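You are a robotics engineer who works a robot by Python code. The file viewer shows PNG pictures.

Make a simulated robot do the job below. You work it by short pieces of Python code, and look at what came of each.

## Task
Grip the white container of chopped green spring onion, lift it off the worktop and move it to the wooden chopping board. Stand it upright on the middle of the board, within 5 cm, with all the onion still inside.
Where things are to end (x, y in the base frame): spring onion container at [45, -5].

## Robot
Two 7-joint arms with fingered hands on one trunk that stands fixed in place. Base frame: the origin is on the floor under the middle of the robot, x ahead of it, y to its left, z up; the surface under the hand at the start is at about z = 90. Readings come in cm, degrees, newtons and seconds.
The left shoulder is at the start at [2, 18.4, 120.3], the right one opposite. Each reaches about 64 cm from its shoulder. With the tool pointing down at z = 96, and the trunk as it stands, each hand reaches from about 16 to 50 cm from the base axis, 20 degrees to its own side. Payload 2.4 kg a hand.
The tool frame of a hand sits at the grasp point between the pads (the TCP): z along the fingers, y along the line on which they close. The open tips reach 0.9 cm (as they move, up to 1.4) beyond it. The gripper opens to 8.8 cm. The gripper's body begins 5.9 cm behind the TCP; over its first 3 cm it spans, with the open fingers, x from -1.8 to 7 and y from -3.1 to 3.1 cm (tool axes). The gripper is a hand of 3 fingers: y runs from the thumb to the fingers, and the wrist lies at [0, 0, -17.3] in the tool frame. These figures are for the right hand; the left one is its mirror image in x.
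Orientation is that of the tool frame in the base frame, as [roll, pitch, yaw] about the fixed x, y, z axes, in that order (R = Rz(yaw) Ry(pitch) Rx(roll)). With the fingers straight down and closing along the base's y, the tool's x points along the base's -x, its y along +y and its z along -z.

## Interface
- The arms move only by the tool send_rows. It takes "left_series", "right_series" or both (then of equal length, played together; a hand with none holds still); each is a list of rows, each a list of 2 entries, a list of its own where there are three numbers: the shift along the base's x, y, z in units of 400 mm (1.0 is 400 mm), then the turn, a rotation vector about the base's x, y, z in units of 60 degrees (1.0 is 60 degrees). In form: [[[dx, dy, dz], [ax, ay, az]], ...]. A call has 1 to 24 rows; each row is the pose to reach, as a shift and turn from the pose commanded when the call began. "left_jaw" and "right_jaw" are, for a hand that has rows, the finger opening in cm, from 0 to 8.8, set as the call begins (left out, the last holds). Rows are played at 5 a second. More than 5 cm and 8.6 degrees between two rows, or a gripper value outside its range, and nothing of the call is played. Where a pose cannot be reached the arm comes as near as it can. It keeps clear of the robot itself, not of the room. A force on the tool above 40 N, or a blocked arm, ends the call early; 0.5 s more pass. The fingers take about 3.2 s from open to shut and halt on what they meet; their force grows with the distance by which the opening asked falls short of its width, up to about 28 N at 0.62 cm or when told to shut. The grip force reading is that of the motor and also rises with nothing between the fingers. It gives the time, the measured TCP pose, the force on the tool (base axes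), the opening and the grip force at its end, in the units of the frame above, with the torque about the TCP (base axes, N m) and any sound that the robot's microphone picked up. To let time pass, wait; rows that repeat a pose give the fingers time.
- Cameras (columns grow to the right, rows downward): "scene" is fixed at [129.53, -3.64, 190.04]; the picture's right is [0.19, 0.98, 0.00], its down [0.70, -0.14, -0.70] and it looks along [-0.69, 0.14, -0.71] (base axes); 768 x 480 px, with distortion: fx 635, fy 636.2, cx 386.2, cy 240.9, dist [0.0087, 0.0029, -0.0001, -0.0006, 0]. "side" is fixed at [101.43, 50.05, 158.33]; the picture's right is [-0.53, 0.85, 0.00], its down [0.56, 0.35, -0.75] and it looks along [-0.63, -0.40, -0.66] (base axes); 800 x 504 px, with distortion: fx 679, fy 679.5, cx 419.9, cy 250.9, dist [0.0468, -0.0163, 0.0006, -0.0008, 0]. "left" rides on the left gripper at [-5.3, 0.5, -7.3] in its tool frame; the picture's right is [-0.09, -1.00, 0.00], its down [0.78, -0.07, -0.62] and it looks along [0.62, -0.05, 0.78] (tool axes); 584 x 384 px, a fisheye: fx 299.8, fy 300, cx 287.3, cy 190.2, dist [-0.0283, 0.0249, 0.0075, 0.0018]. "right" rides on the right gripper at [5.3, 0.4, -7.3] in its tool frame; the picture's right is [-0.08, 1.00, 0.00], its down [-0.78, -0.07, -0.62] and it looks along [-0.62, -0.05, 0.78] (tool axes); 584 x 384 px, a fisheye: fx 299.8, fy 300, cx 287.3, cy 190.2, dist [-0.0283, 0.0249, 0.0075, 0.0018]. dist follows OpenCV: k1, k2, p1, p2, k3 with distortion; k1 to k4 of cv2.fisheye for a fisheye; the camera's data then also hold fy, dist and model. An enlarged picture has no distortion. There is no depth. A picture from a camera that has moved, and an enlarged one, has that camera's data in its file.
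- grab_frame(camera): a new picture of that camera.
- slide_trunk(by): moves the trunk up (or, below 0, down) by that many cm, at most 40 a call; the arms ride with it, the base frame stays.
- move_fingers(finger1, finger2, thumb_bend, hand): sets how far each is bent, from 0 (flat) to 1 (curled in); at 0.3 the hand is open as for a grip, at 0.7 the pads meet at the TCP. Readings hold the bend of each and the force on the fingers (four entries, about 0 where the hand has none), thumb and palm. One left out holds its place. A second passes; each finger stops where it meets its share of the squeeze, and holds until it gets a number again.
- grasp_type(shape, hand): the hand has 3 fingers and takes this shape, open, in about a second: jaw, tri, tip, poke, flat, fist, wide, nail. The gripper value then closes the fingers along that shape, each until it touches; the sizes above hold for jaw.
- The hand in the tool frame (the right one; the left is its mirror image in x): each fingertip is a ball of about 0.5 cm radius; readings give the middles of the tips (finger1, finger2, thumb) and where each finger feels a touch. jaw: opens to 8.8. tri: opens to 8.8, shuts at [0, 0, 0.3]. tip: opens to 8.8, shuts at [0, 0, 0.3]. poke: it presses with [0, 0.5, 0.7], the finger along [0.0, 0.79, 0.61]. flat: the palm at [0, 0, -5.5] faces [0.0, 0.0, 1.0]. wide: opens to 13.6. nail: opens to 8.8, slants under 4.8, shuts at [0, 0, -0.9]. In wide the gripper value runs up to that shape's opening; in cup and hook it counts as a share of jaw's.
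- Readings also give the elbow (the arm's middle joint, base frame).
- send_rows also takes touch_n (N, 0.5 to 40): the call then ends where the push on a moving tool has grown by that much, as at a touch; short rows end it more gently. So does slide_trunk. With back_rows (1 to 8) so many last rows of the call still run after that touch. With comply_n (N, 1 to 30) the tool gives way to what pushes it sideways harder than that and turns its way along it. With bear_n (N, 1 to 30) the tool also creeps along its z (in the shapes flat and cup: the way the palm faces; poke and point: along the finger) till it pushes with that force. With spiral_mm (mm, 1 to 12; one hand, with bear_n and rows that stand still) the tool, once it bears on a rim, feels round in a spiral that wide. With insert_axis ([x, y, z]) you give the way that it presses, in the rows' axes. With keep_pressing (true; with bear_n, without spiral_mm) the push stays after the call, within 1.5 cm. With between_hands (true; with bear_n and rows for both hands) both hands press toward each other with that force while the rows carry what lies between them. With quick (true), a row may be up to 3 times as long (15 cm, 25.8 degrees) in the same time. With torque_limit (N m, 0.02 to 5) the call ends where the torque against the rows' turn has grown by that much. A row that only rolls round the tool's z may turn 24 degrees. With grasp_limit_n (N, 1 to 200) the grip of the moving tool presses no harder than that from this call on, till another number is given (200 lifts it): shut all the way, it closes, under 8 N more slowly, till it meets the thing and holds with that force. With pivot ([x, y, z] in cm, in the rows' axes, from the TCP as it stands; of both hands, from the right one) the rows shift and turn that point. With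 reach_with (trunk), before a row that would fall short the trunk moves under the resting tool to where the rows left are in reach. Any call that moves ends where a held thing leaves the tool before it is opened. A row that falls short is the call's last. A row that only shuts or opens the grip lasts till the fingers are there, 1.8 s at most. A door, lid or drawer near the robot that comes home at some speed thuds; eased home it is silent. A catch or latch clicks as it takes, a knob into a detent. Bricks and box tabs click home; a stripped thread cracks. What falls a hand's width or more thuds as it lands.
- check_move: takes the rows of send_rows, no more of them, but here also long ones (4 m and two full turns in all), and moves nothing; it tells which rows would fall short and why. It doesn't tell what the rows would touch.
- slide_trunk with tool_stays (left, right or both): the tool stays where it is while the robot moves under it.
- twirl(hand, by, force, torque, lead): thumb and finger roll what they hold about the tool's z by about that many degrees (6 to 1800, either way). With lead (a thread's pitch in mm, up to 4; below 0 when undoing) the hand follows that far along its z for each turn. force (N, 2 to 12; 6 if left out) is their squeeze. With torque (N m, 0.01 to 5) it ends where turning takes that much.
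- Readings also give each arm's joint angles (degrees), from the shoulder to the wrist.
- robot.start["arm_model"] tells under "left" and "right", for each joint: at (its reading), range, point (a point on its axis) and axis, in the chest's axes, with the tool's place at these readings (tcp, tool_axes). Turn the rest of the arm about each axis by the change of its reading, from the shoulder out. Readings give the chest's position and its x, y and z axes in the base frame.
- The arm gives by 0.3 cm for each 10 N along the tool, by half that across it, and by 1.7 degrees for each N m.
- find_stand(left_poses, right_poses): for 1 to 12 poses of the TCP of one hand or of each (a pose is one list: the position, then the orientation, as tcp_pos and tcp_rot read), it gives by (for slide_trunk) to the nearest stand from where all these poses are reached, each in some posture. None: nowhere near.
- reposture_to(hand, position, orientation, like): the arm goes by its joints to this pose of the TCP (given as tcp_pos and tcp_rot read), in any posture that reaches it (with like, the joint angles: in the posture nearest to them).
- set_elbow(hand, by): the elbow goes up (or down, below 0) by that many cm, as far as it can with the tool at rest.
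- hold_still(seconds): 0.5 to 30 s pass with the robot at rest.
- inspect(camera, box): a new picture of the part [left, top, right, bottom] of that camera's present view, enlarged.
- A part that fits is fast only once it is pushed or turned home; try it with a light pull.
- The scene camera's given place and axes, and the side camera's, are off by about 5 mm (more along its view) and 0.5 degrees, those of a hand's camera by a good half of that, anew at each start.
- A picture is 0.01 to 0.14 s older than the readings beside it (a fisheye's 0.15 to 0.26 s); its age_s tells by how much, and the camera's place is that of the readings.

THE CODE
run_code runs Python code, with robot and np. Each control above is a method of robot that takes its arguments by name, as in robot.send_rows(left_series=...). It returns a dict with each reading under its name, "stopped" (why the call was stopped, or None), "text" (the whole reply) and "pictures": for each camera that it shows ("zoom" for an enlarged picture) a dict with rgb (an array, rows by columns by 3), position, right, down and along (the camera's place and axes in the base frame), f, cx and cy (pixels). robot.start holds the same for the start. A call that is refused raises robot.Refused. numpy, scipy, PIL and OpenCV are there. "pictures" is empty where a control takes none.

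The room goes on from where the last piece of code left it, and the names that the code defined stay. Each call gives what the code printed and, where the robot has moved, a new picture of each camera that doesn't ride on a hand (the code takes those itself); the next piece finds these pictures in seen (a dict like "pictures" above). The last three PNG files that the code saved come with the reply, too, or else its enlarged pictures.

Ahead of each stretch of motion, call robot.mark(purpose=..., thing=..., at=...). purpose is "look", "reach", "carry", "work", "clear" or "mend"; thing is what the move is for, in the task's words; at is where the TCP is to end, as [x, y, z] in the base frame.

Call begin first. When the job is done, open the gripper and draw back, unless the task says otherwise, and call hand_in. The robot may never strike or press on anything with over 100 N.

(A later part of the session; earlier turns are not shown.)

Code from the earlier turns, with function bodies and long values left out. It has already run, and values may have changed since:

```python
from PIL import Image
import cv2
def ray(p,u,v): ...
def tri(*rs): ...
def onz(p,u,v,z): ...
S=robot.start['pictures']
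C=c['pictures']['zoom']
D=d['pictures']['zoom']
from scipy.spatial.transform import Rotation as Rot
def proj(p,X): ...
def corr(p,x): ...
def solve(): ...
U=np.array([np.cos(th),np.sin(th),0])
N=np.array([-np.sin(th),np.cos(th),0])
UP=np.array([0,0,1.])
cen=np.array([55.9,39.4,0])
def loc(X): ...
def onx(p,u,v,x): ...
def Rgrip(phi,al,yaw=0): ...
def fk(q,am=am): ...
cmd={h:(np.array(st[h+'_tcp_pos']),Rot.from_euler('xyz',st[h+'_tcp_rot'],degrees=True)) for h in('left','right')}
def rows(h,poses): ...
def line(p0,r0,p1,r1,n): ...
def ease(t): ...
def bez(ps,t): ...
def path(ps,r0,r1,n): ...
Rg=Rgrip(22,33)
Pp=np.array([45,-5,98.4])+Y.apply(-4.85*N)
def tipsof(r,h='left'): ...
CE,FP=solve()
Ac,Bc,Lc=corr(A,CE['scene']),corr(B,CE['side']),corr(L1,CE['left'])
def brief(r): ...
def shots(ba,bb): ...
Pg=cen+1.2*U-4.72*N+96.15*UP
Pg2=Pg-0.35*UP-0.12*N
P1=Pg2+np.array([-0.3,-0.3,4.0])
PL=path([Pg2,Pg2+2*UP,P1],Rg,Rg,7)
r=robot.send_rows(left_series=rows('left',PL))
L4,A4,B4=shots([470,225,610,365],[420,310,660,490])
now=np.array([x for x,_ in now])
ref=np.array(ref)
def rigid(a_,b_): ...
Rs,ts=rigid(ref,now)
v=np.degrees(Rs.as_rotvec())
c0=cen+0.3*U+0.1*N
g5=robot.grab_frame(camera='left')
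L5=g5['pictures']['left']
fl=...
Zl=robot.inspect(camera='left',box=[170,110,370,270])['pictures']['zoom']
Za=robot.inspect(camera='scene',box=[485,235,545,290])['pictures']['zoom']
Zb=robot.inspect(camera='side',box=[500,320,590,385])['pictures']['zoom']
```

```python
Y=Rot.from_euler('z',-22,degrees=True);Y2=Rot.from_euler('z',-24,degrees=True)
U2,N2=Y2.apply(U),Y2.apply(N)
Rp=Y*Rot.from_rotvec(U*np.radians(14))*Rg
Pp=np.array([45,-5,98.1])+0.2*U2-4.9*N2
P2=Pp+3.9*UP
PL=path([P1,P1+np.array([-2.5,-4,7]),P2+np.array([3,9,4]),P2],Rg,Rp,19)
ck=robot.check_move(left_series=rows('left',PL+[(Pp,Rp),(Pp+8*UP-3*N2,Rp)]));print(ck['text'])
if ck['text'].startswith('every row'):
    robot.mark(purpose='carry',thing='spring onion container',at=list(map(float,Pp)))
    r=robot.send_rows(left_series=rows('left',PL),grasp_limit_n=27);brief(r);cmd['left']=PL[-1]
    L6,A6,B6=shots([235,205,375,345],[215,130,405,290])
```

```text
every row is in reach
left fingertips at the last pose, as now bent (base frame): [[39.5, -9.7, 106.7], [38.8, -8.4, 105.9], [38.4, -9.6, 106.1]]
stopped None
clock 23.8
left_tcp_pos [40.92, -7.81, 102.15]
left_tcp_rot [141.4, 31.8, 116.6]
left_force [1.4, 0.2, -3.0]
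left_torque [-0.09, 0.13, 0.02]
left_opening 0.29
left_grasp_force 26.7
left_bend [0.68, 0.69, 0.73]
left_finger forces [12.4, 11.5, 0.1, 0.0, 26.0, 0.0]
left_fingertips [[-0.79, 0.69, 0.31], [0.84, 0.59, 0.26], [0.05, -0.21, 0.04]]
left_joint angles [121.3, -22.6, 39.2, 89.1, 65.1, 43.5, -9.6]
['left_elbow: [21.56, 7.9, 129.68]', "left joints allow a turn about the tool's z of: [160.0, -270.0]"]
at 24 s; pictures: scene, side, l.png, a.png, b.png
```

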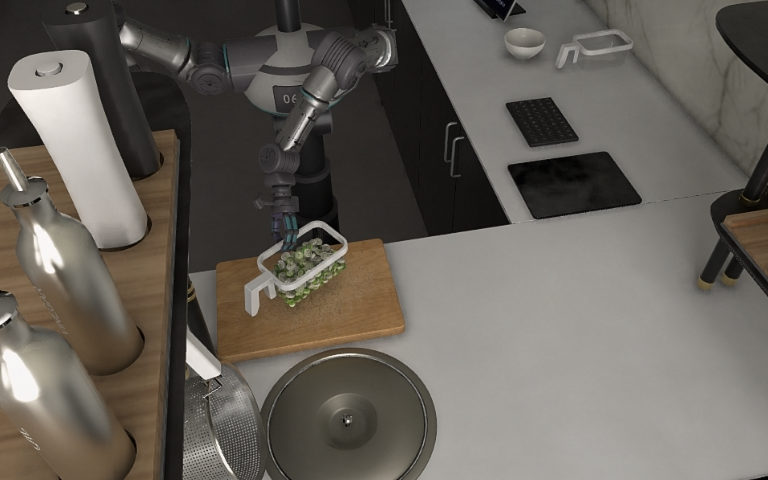

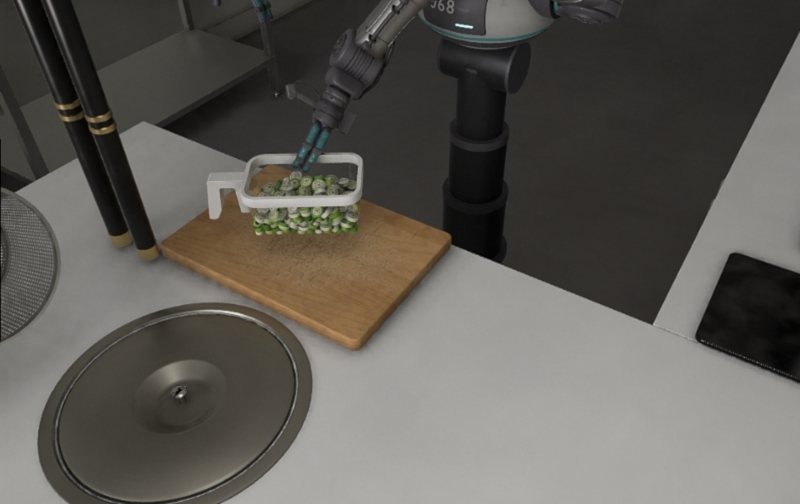

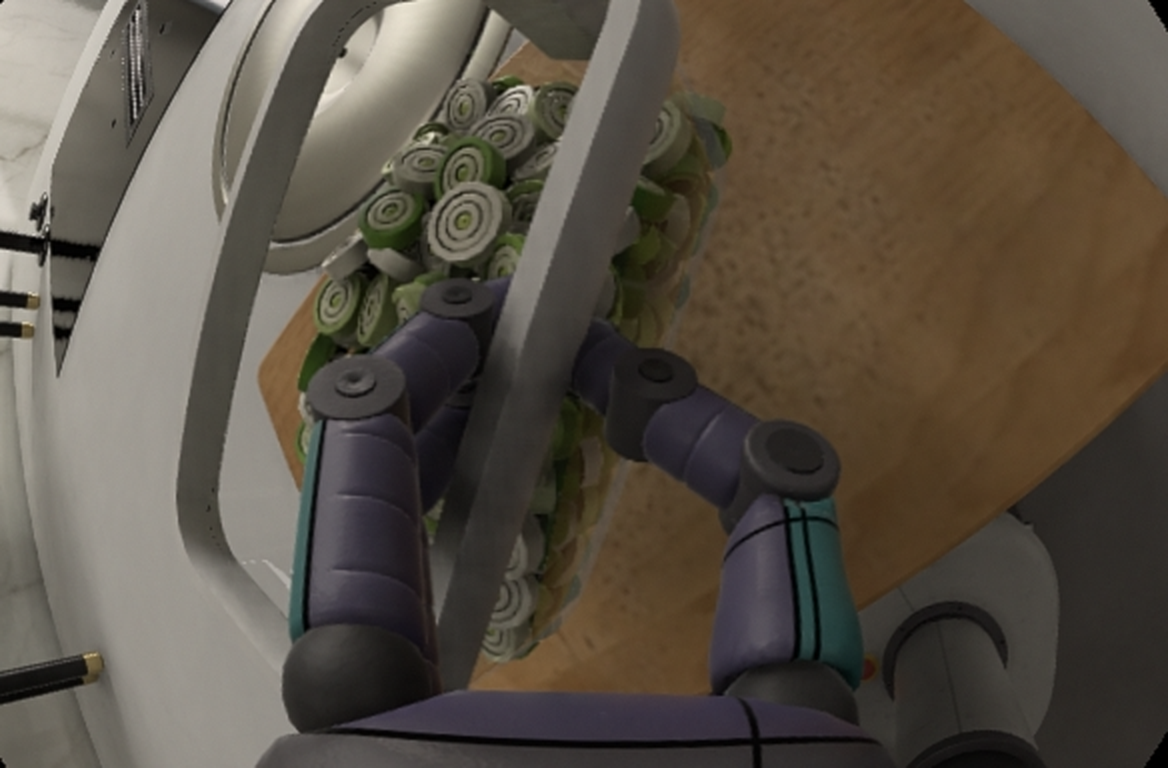

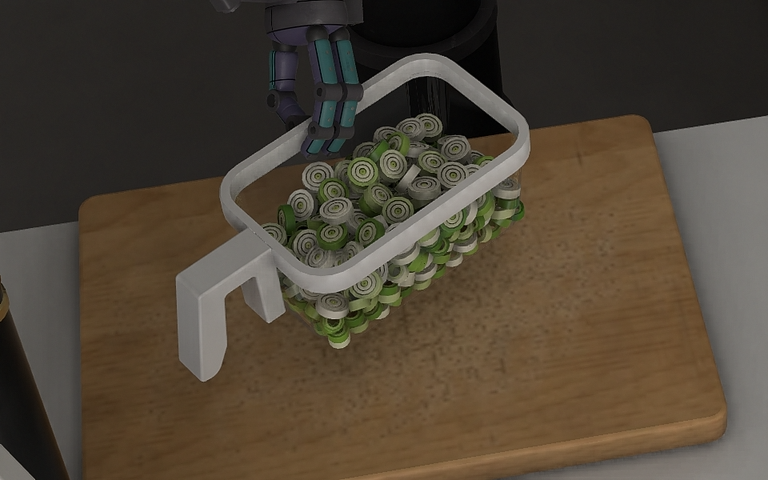

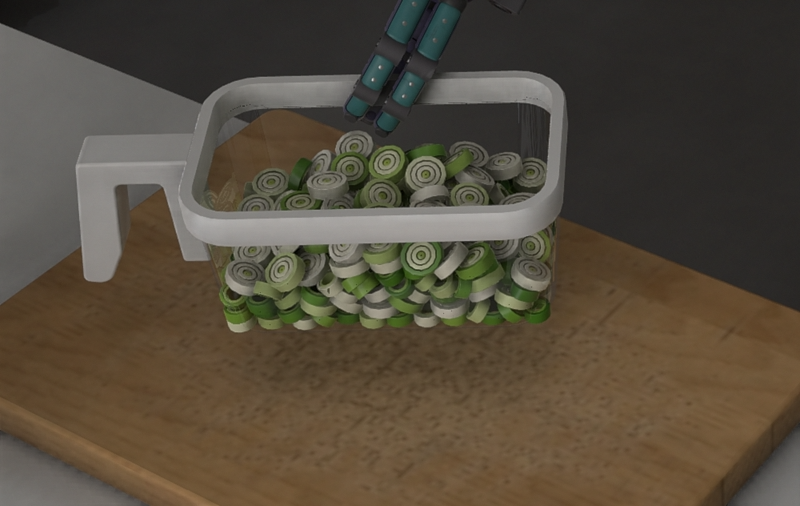

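```python
Rp2=Rot.from_rotvec(U2*np.radians(3))*Rp
P3=Pp.copy();P3[2]=97.8
PL=path([P2,P3],Rp,Rp2,10)
ck=robot.check_move(left_series=rows('left',PL));print(ck['text'])
if ck['text'].startswith('every row'):
    robot.mark(purpose='carry',thing='spring onion container',at=list(map(float,P3)))
    r=robot.send_rows(left_series=rows('left',PL+[PL[-1]]*2),touch_n=3);brief(r);cmd['left']=PL[-1]
    L7,A7,B7=shots([235,215,375,355],[215,145,405,305])
```

```text
every row is in reach
left fingertips at the last pose, as now bent (base frame): [[41.9, -8.0, 98.4], [41.2, -6.8, 97.6], [40.9, -7.9, 97.8]]
stopped None
clock 26.6
left_tcp_pos [40.82, -7.87, 98.01]
left_tcp_rot [137.9, 31.3, 115.0]
left_force [0.5, 0.5, -2.2]
left_torque [-0.08, 0.1, -0.03]
left_opening 0.29
left_grasp_force 26.7
left_bend [0.68, 0.69, 0.73]
left_finger forces [12.6, 11.6, 0.0, 0.0, 26.3, 0.1]
left_fingertips [[-0.79, 0.69, 0.31], [0.84, 0.59, 0.26], [0.05, -0.21, 0.04]]
left_joint angles [102.6, -16.3, 46.9, 84.5, 49.2, 59.0, -14.7]
['left_mean force: [-0.18, 0.3, -2.89]', 'left_elbow: [24.39, 9.97, 123.58]', "left joints allow a turn about the tool's z of: [160.0, -270.0]"]
at 27 s; pictures: scene, side, l.png, a.png, b.png
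```

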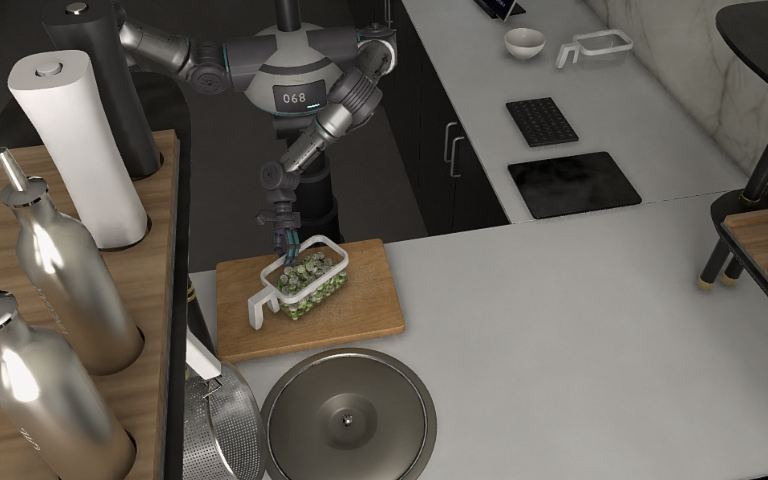

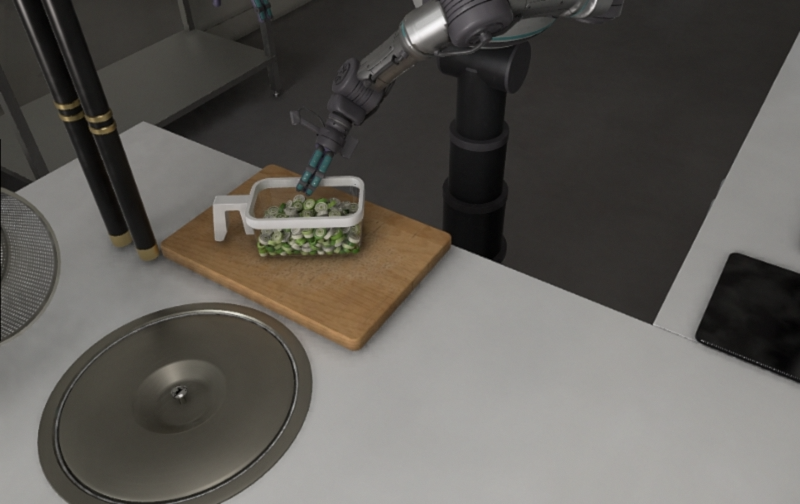

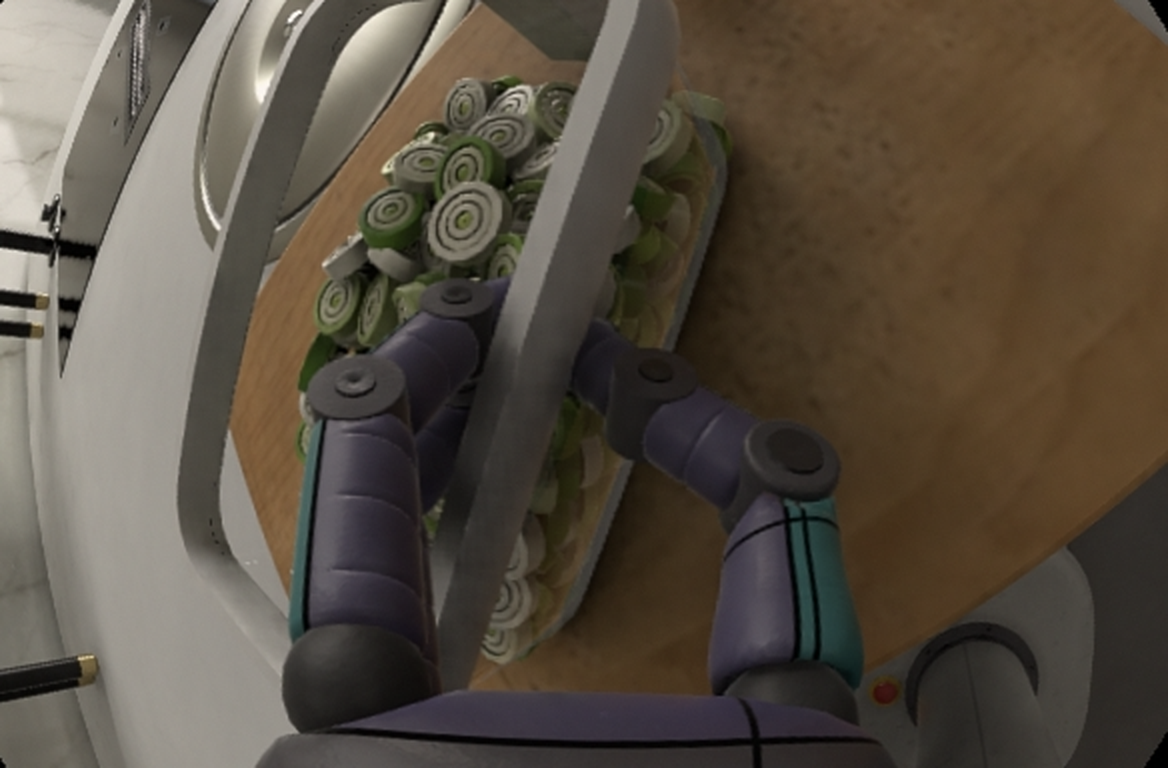

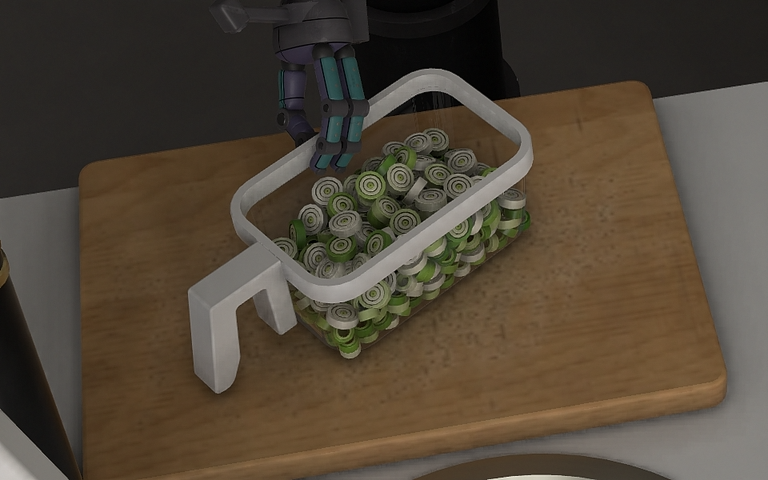

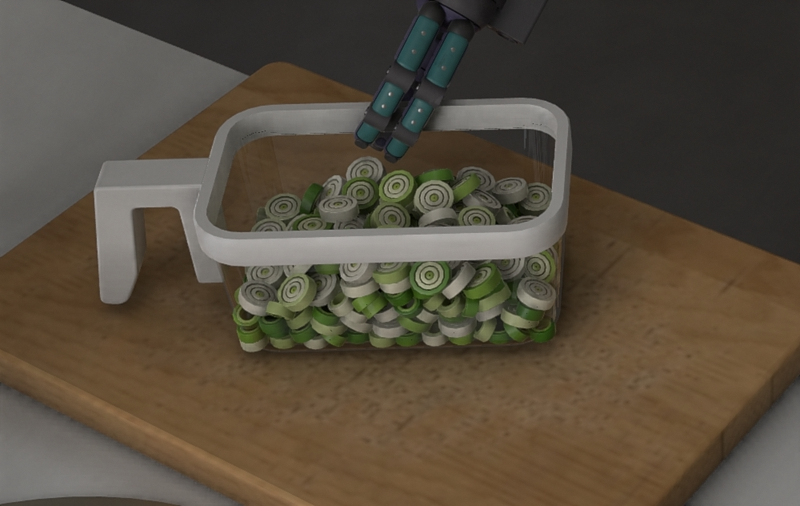

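```python
P4=P3-0.8*UP
PL=line(P3,Rp2,P4,Rp2,8)
r=robot.send_rows(left_series=rows('left',PL),touch_n=2.5);brief(r)
L7,A7,B7=shots([235,215,375,355],[215,145,405,305])
```

```text
stopped stopped in row 5 (left hand): the force on the tool changed by as much as was asked; the commanded pose now lies on the row's line, as far along as the tool got
clock 28.1
left_tcp_pos [40.91, -7.87, 97.68]
left_tcp_rot [137.9, 31.3, 114.9]
left_force [0.2, -0.2, -2.1]
left_torque [-0.11, 0.09, 0.01]
left_opening 0.33
left_grasp_force 27.0
left_bend [0.68, 0.69, 0.72]
left_finger forces [12.5, 11.8, 0.0, 0.1, 26.2, 0.1]
left_fingertips [[-0.79, 0.69, 0.31], [0.84, 0.59, 0.26], [-0.08, -0.13, -0.02]]
left_joint angles [99.8, -14.4, 49.6, 84.3, 46.6, 61.3, -17.1]
['left_elbow: [24.59, 10.67, 122.45]', "left joints allow a turn about the tool's z of: [160.0, -270.0]", "stopped in row 5 (left hand): the force on the tool changed by as much as was asked; the commanded pose now lies on the row's line, as far along as the tool got"]
at 28 s; pictures: scene, side, l.png, a.png, b.png
```

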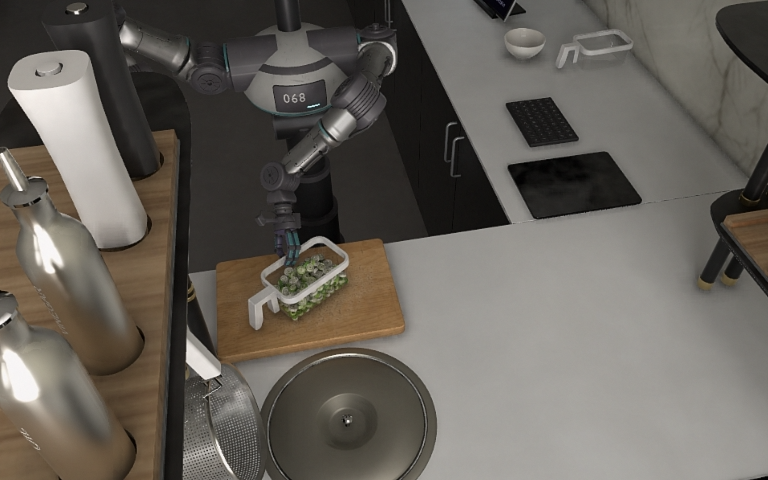

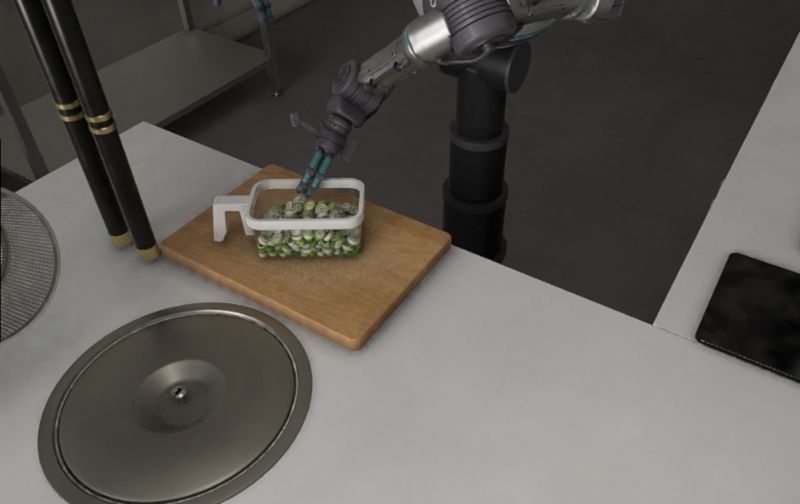

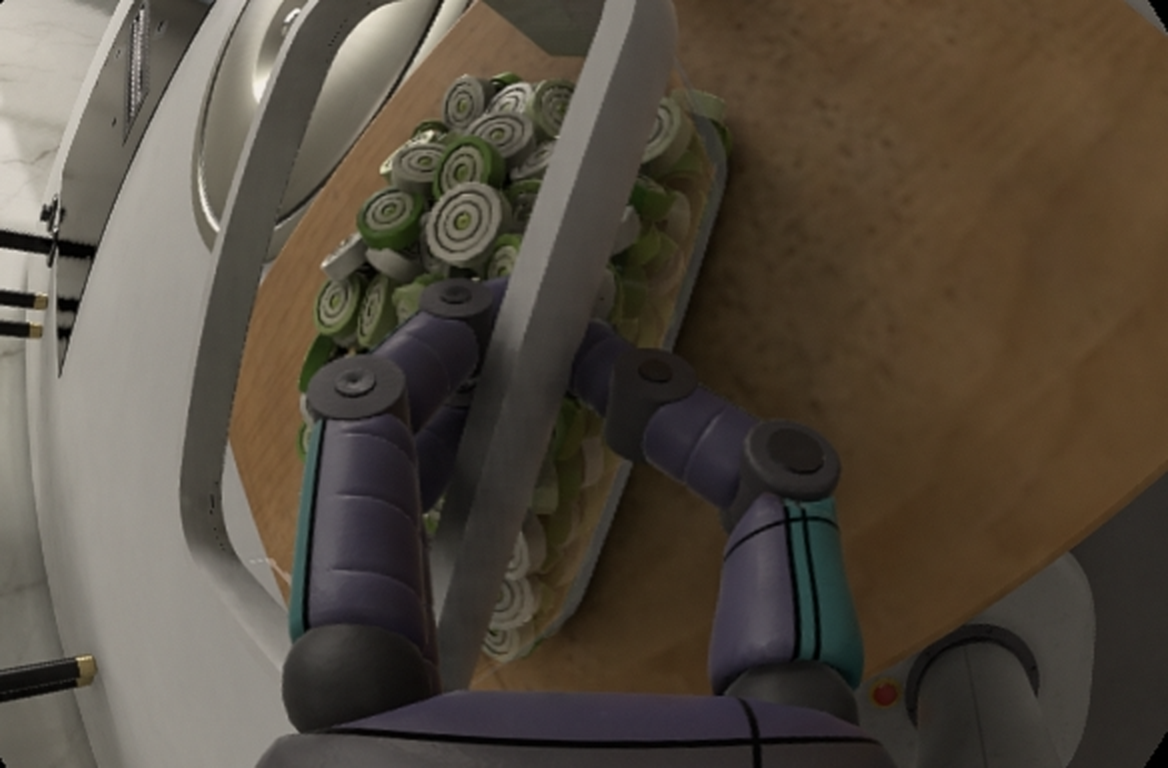

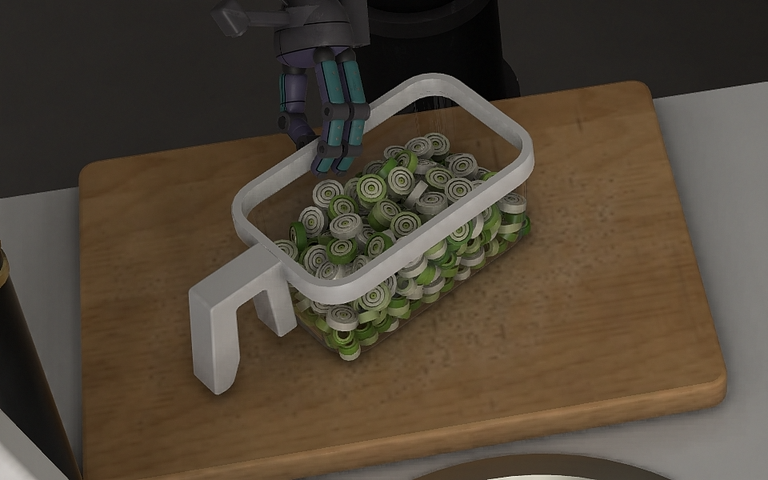

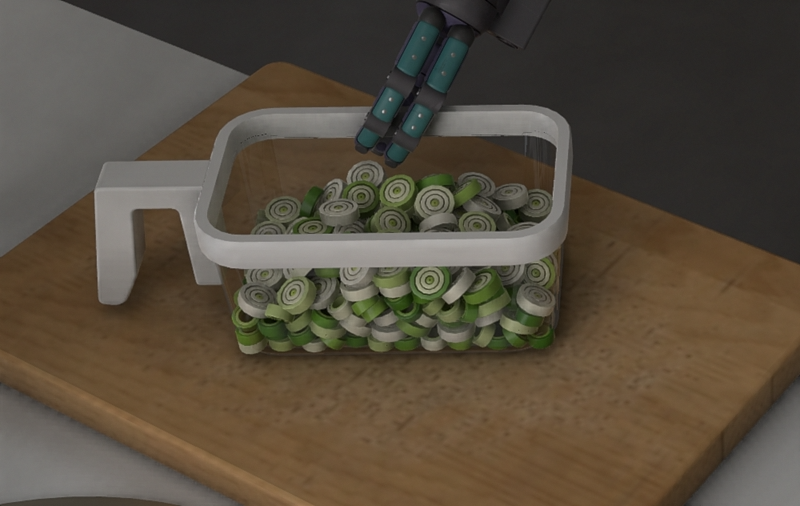

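```python
idx=[0,1,3,4,5,6,7]
n7=[tri(ray(A7,*pa),ray(B7,*pb)) for pa,pb in[((189,289),(104,162)),((210,306),(95,190)),((217,394),(101,303)),((349,353),(250,344)),((345,224),(338,209)),((372,187),(398,190)),((328,194),(365,175))]]
print([e for _,e in n7]);n7=np.array([x for x,_ in n7]);print((n7-ref[idx])[:,2])
R7,t7=rigid(ref[idx],n7);print('up',R7.apply(UP),np.degrees(np.arccos(R7.apply(UP)[2])),'centre',R7.apply(c0+90*UP)+t7)
Cc,Dc=corr(C,CE['scene']),corr(D,CE['side'])
print('board corner bottom',tri(ray(Cc,665,338),ray(Dc,519,484)))
Sc,Sd=corr(S['scene'],CE['scene']),corr(S['side'],CE['side'])
print('worktop inner corner',tri(ray(Sc,511,223),ray(Sd,653,324)))
```

```text
[[np.float64(0.04), np.float64(0.04)], [np.float64(0.15), np.float64(0.15)], [np.float64(0.06), np.float64(0.06)], [np.float64(0.01), np.float64(0.01)], [np.float64(0.03), np.float64(0.03)], [np.float64(0.03), np.float64(0.03)], [np.float64(0.01), np.float64(0.01)]]
[2.31 2.23 2.28 2.6  2.13 2.67 2.21]
res [0.15 0.11 0.02 0.15 0.26 0.27 0.12]
up [-0.01790564 -0.02739866  0.99946421] 1.875665789445305 centre [44.75864837 -4.22235568 92.45120934]
board corner bottom (array([57.15, 12.57, 90.13]), [np.float64(0.02), np.float64(0.02)])
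worktop inner corner (array([31.85, 43.44, 89.84]), [np.float64(0.07), np.float64(0.07)])
at 28 s; pictures: none, as the robot has not moved
```

```python
Pc=np.array([P3[0],P3[1],97.55]);cmd['left']=(Pc,Rp2)
Pe=Pc+np.array([-5,5,14.])
robot.mark(purpose='clear',thing='spring onion container',at=list(map(float,Pe)))
r=robot.send_rows(left_series=[[[0,0,0],[0,0,0]]],left_jaw=3.8);brief(r)
L8,A8,B8=shots([235,215,375,355],[215,145,405,305])
```

```text
stopped None
clock 29.8
left_tcp_pos [40.94, -7.89, 97.65]
left_tcp_rot [137.9, 31.3, 114.9]
left_force [-0.6, 0.6, 0.0]
left_torque [-0.04, -0.01, -0.02]
left_opening 3.69
left_grasp_force 0.1
left_bend [0.53, 0.53, 0.53]
left_finger forces [0.0, 0.0, 0.0, 0.0, 0.0, 0.0]
left_fingertips [[-0.8, 2.41, 0.3], [0.77, 2.37, 0.2], [0.07, -2.45, 0.34]]
left_joint angles [99.7, -14.4, 49.6, 84.0, 46.7, 61.3, -17.2]
['left_mean force: [0.18, 0.02, -0.09]', 'left_elbow: [24.76, 10.44, 122.59]', "left joints allow a turn about the tool's z of: [160.0, -270.0]"]
at 30 s; pictures: scene, side, l.png, a.png, b.png
```

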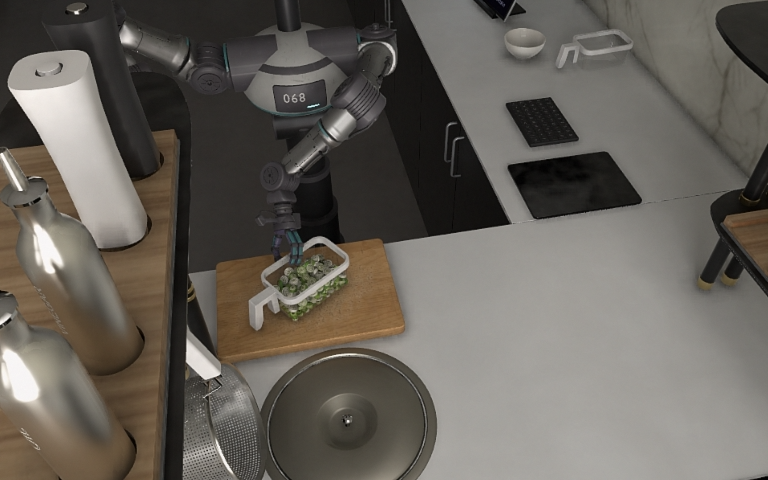

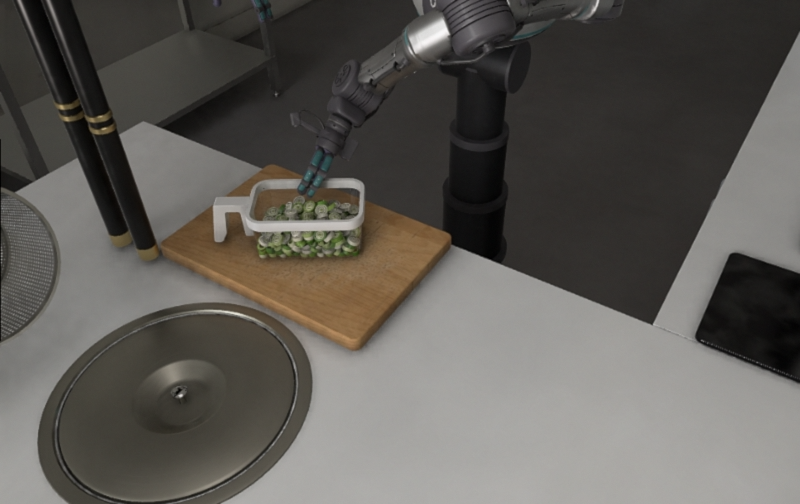

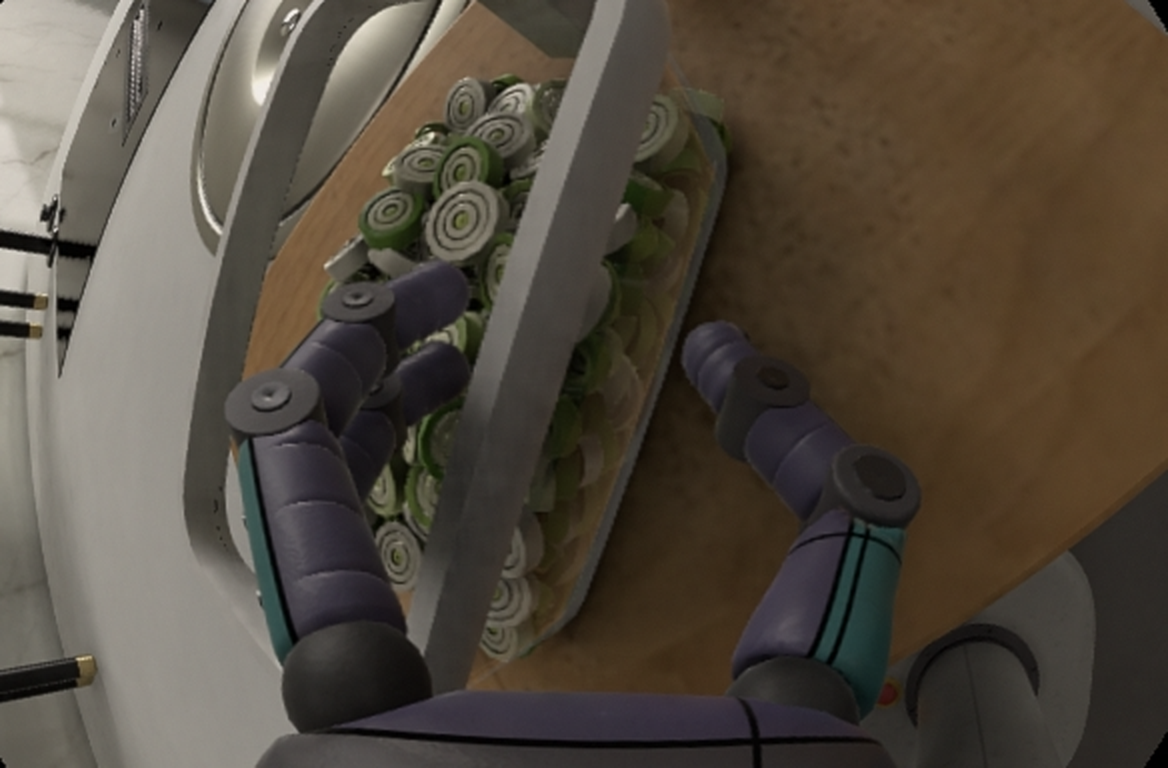

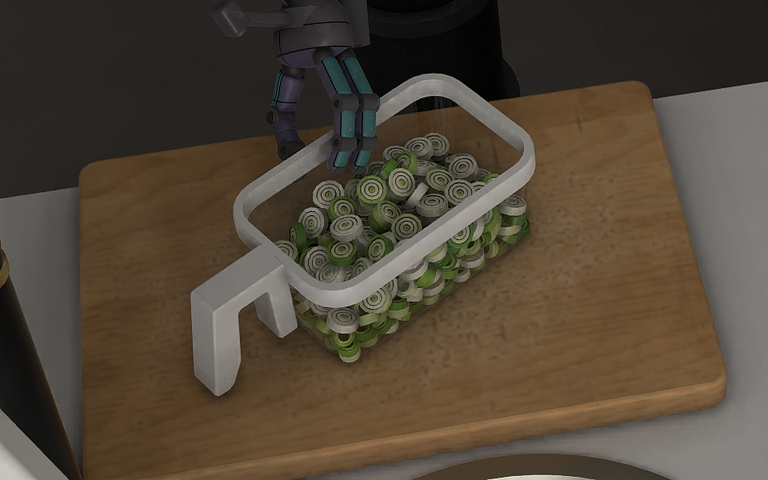

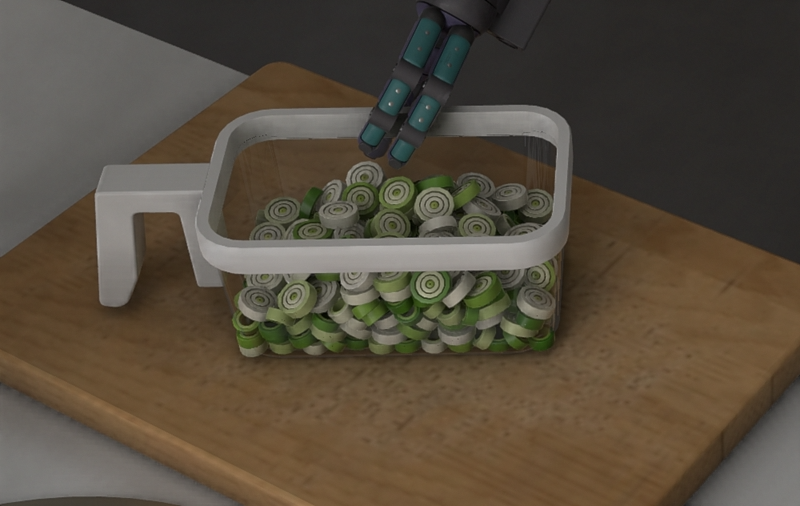

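```python
Pe=Pc+np.array([-3,10,15.])
PL=path([Pc,Pc+7*UP,Pe+np.array([1,-4,-2]),Pe],Rp2,Rp2,12)
ck=robot.check_move(left_series=rows('left',PL));print(ck['text'])
if ck['text'].startswith('every row'):
    robot.mark(purpose='clear',thing='spring onion container',at=list(map(float,Pe)))
    r=robot.send_rows(left_series=rows('left',PL),left_jaw=8.8);brief(r);cmd['left']=PL[-1]
    L9,A9,B9=shots([235,215,375,355],[215,145,405,305])
    ps=np.array([onz(B9,*uv,99.5) for uv in[(222,108),(575,104),(567,236),(191,241)]]);print(ps,ps.mean(0))
```

```text
every row is in reach
left fingertips at the last pose, as now bent (base frame): [[39.8, 3.0, 114.3], [39.2, 4.3, 113.4], [36.9, 0.6, 111.1]]
stopped None
clock 32.5
left_tcp_pos [37.95, 2.17, 112.78]
left_tcp_rot [138.0, 31.3, 114.8]
left_force [0.3, -0.3, -0.4]
left_torque [0.02, -0.01, 0.01]
left_opening 8.81
left_grasp_force 0.0
left_bend [0.3, 0.3, 0.28]
left_finger forces [0.0, 0.0, 0.1, 0.1, 0.0, 0.1]
left_fingertips [[-0.82, 4.88, 0.34], [0.8, 4.81, 0.41], [0.01, -4.96, 0.34]]
left_joint angles [130.7, 14.6, 58.0, 120.6, 60.5, 63.0, -25.6]
['left_elbow: [20.98, 22.4, 134.57]', "left joints allow a turn about the tool's z of: [200.0, -260.0]"]
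[[ 44.7  -14.08  99.5 ]
 [ 35.77  -0.37  99.5 ]
 [ 43.9    4.98  99.5 ]
 [ 52.74  -8.54  99.5 ]] [44.2775 -4.5025 99.5   ]
at 32 s; pictures: scene, side, l.png, a.png, b.png
```

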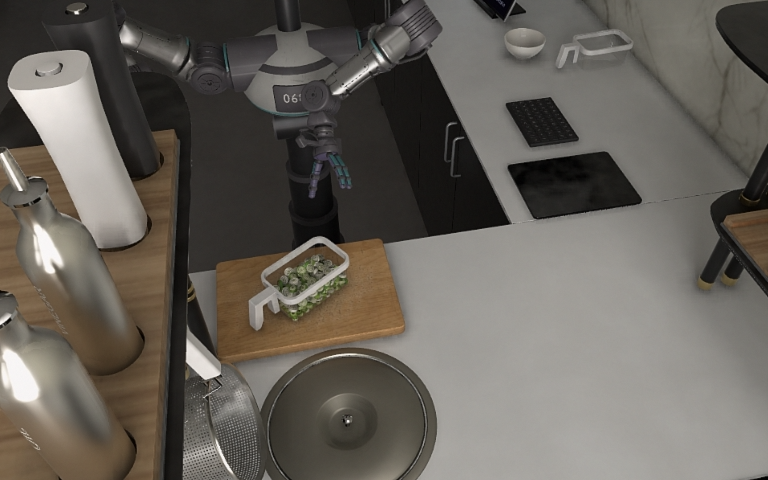

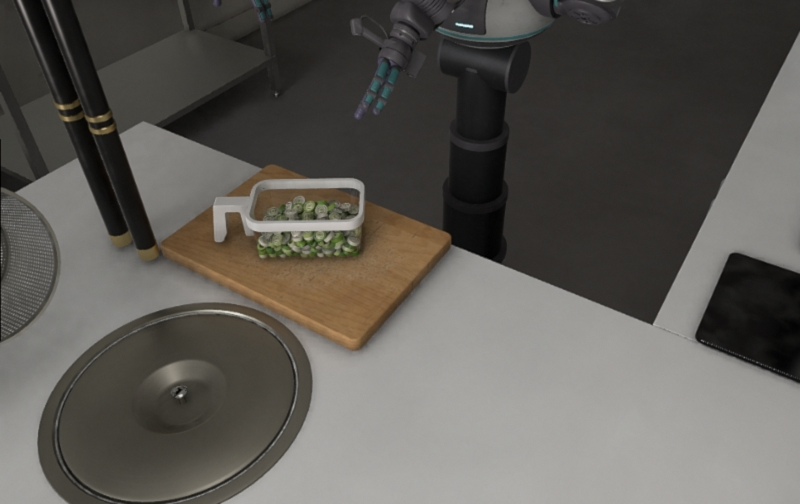

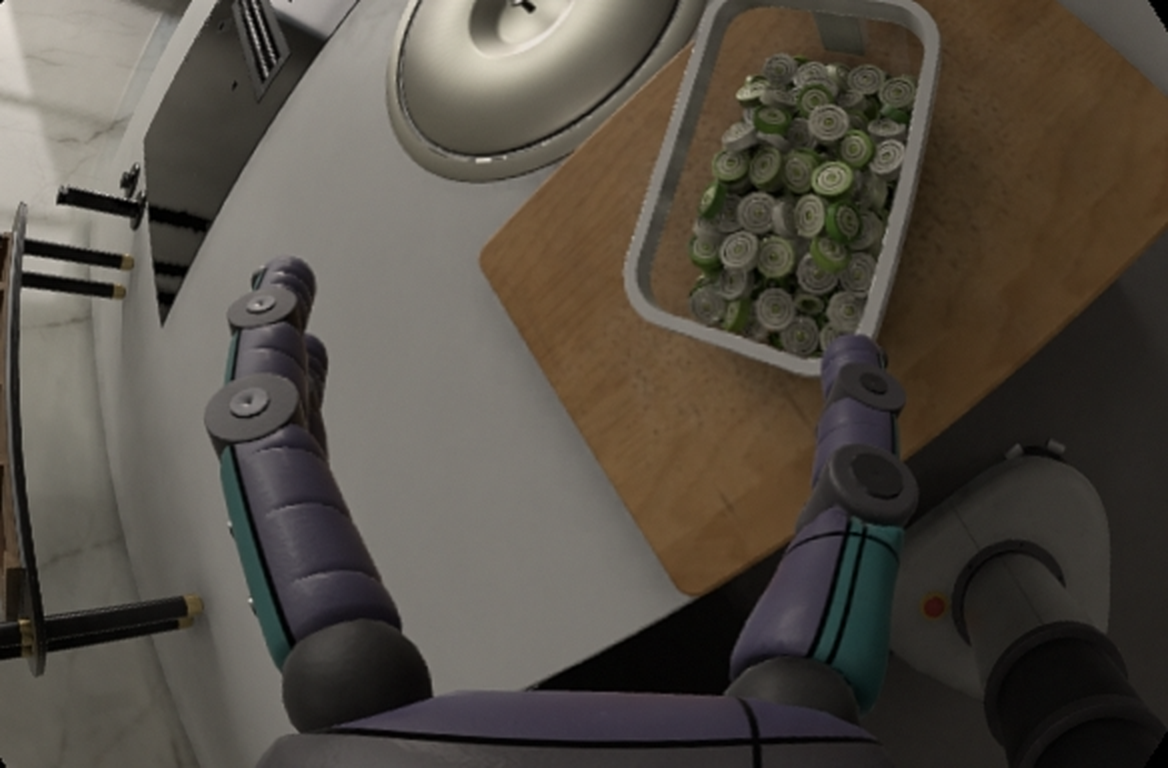

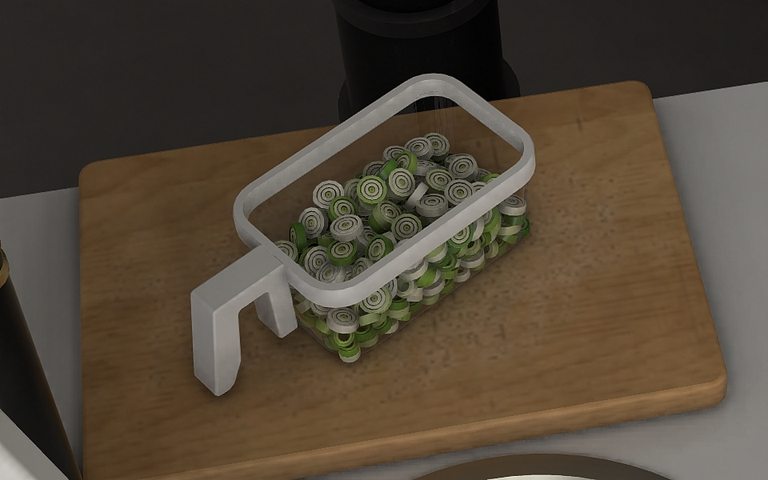

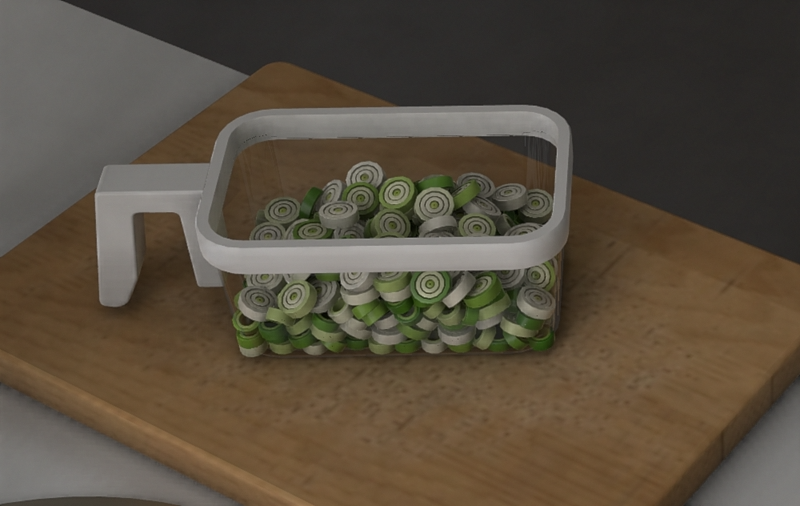

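Request:
hand_in()

```text
Handed in.
```

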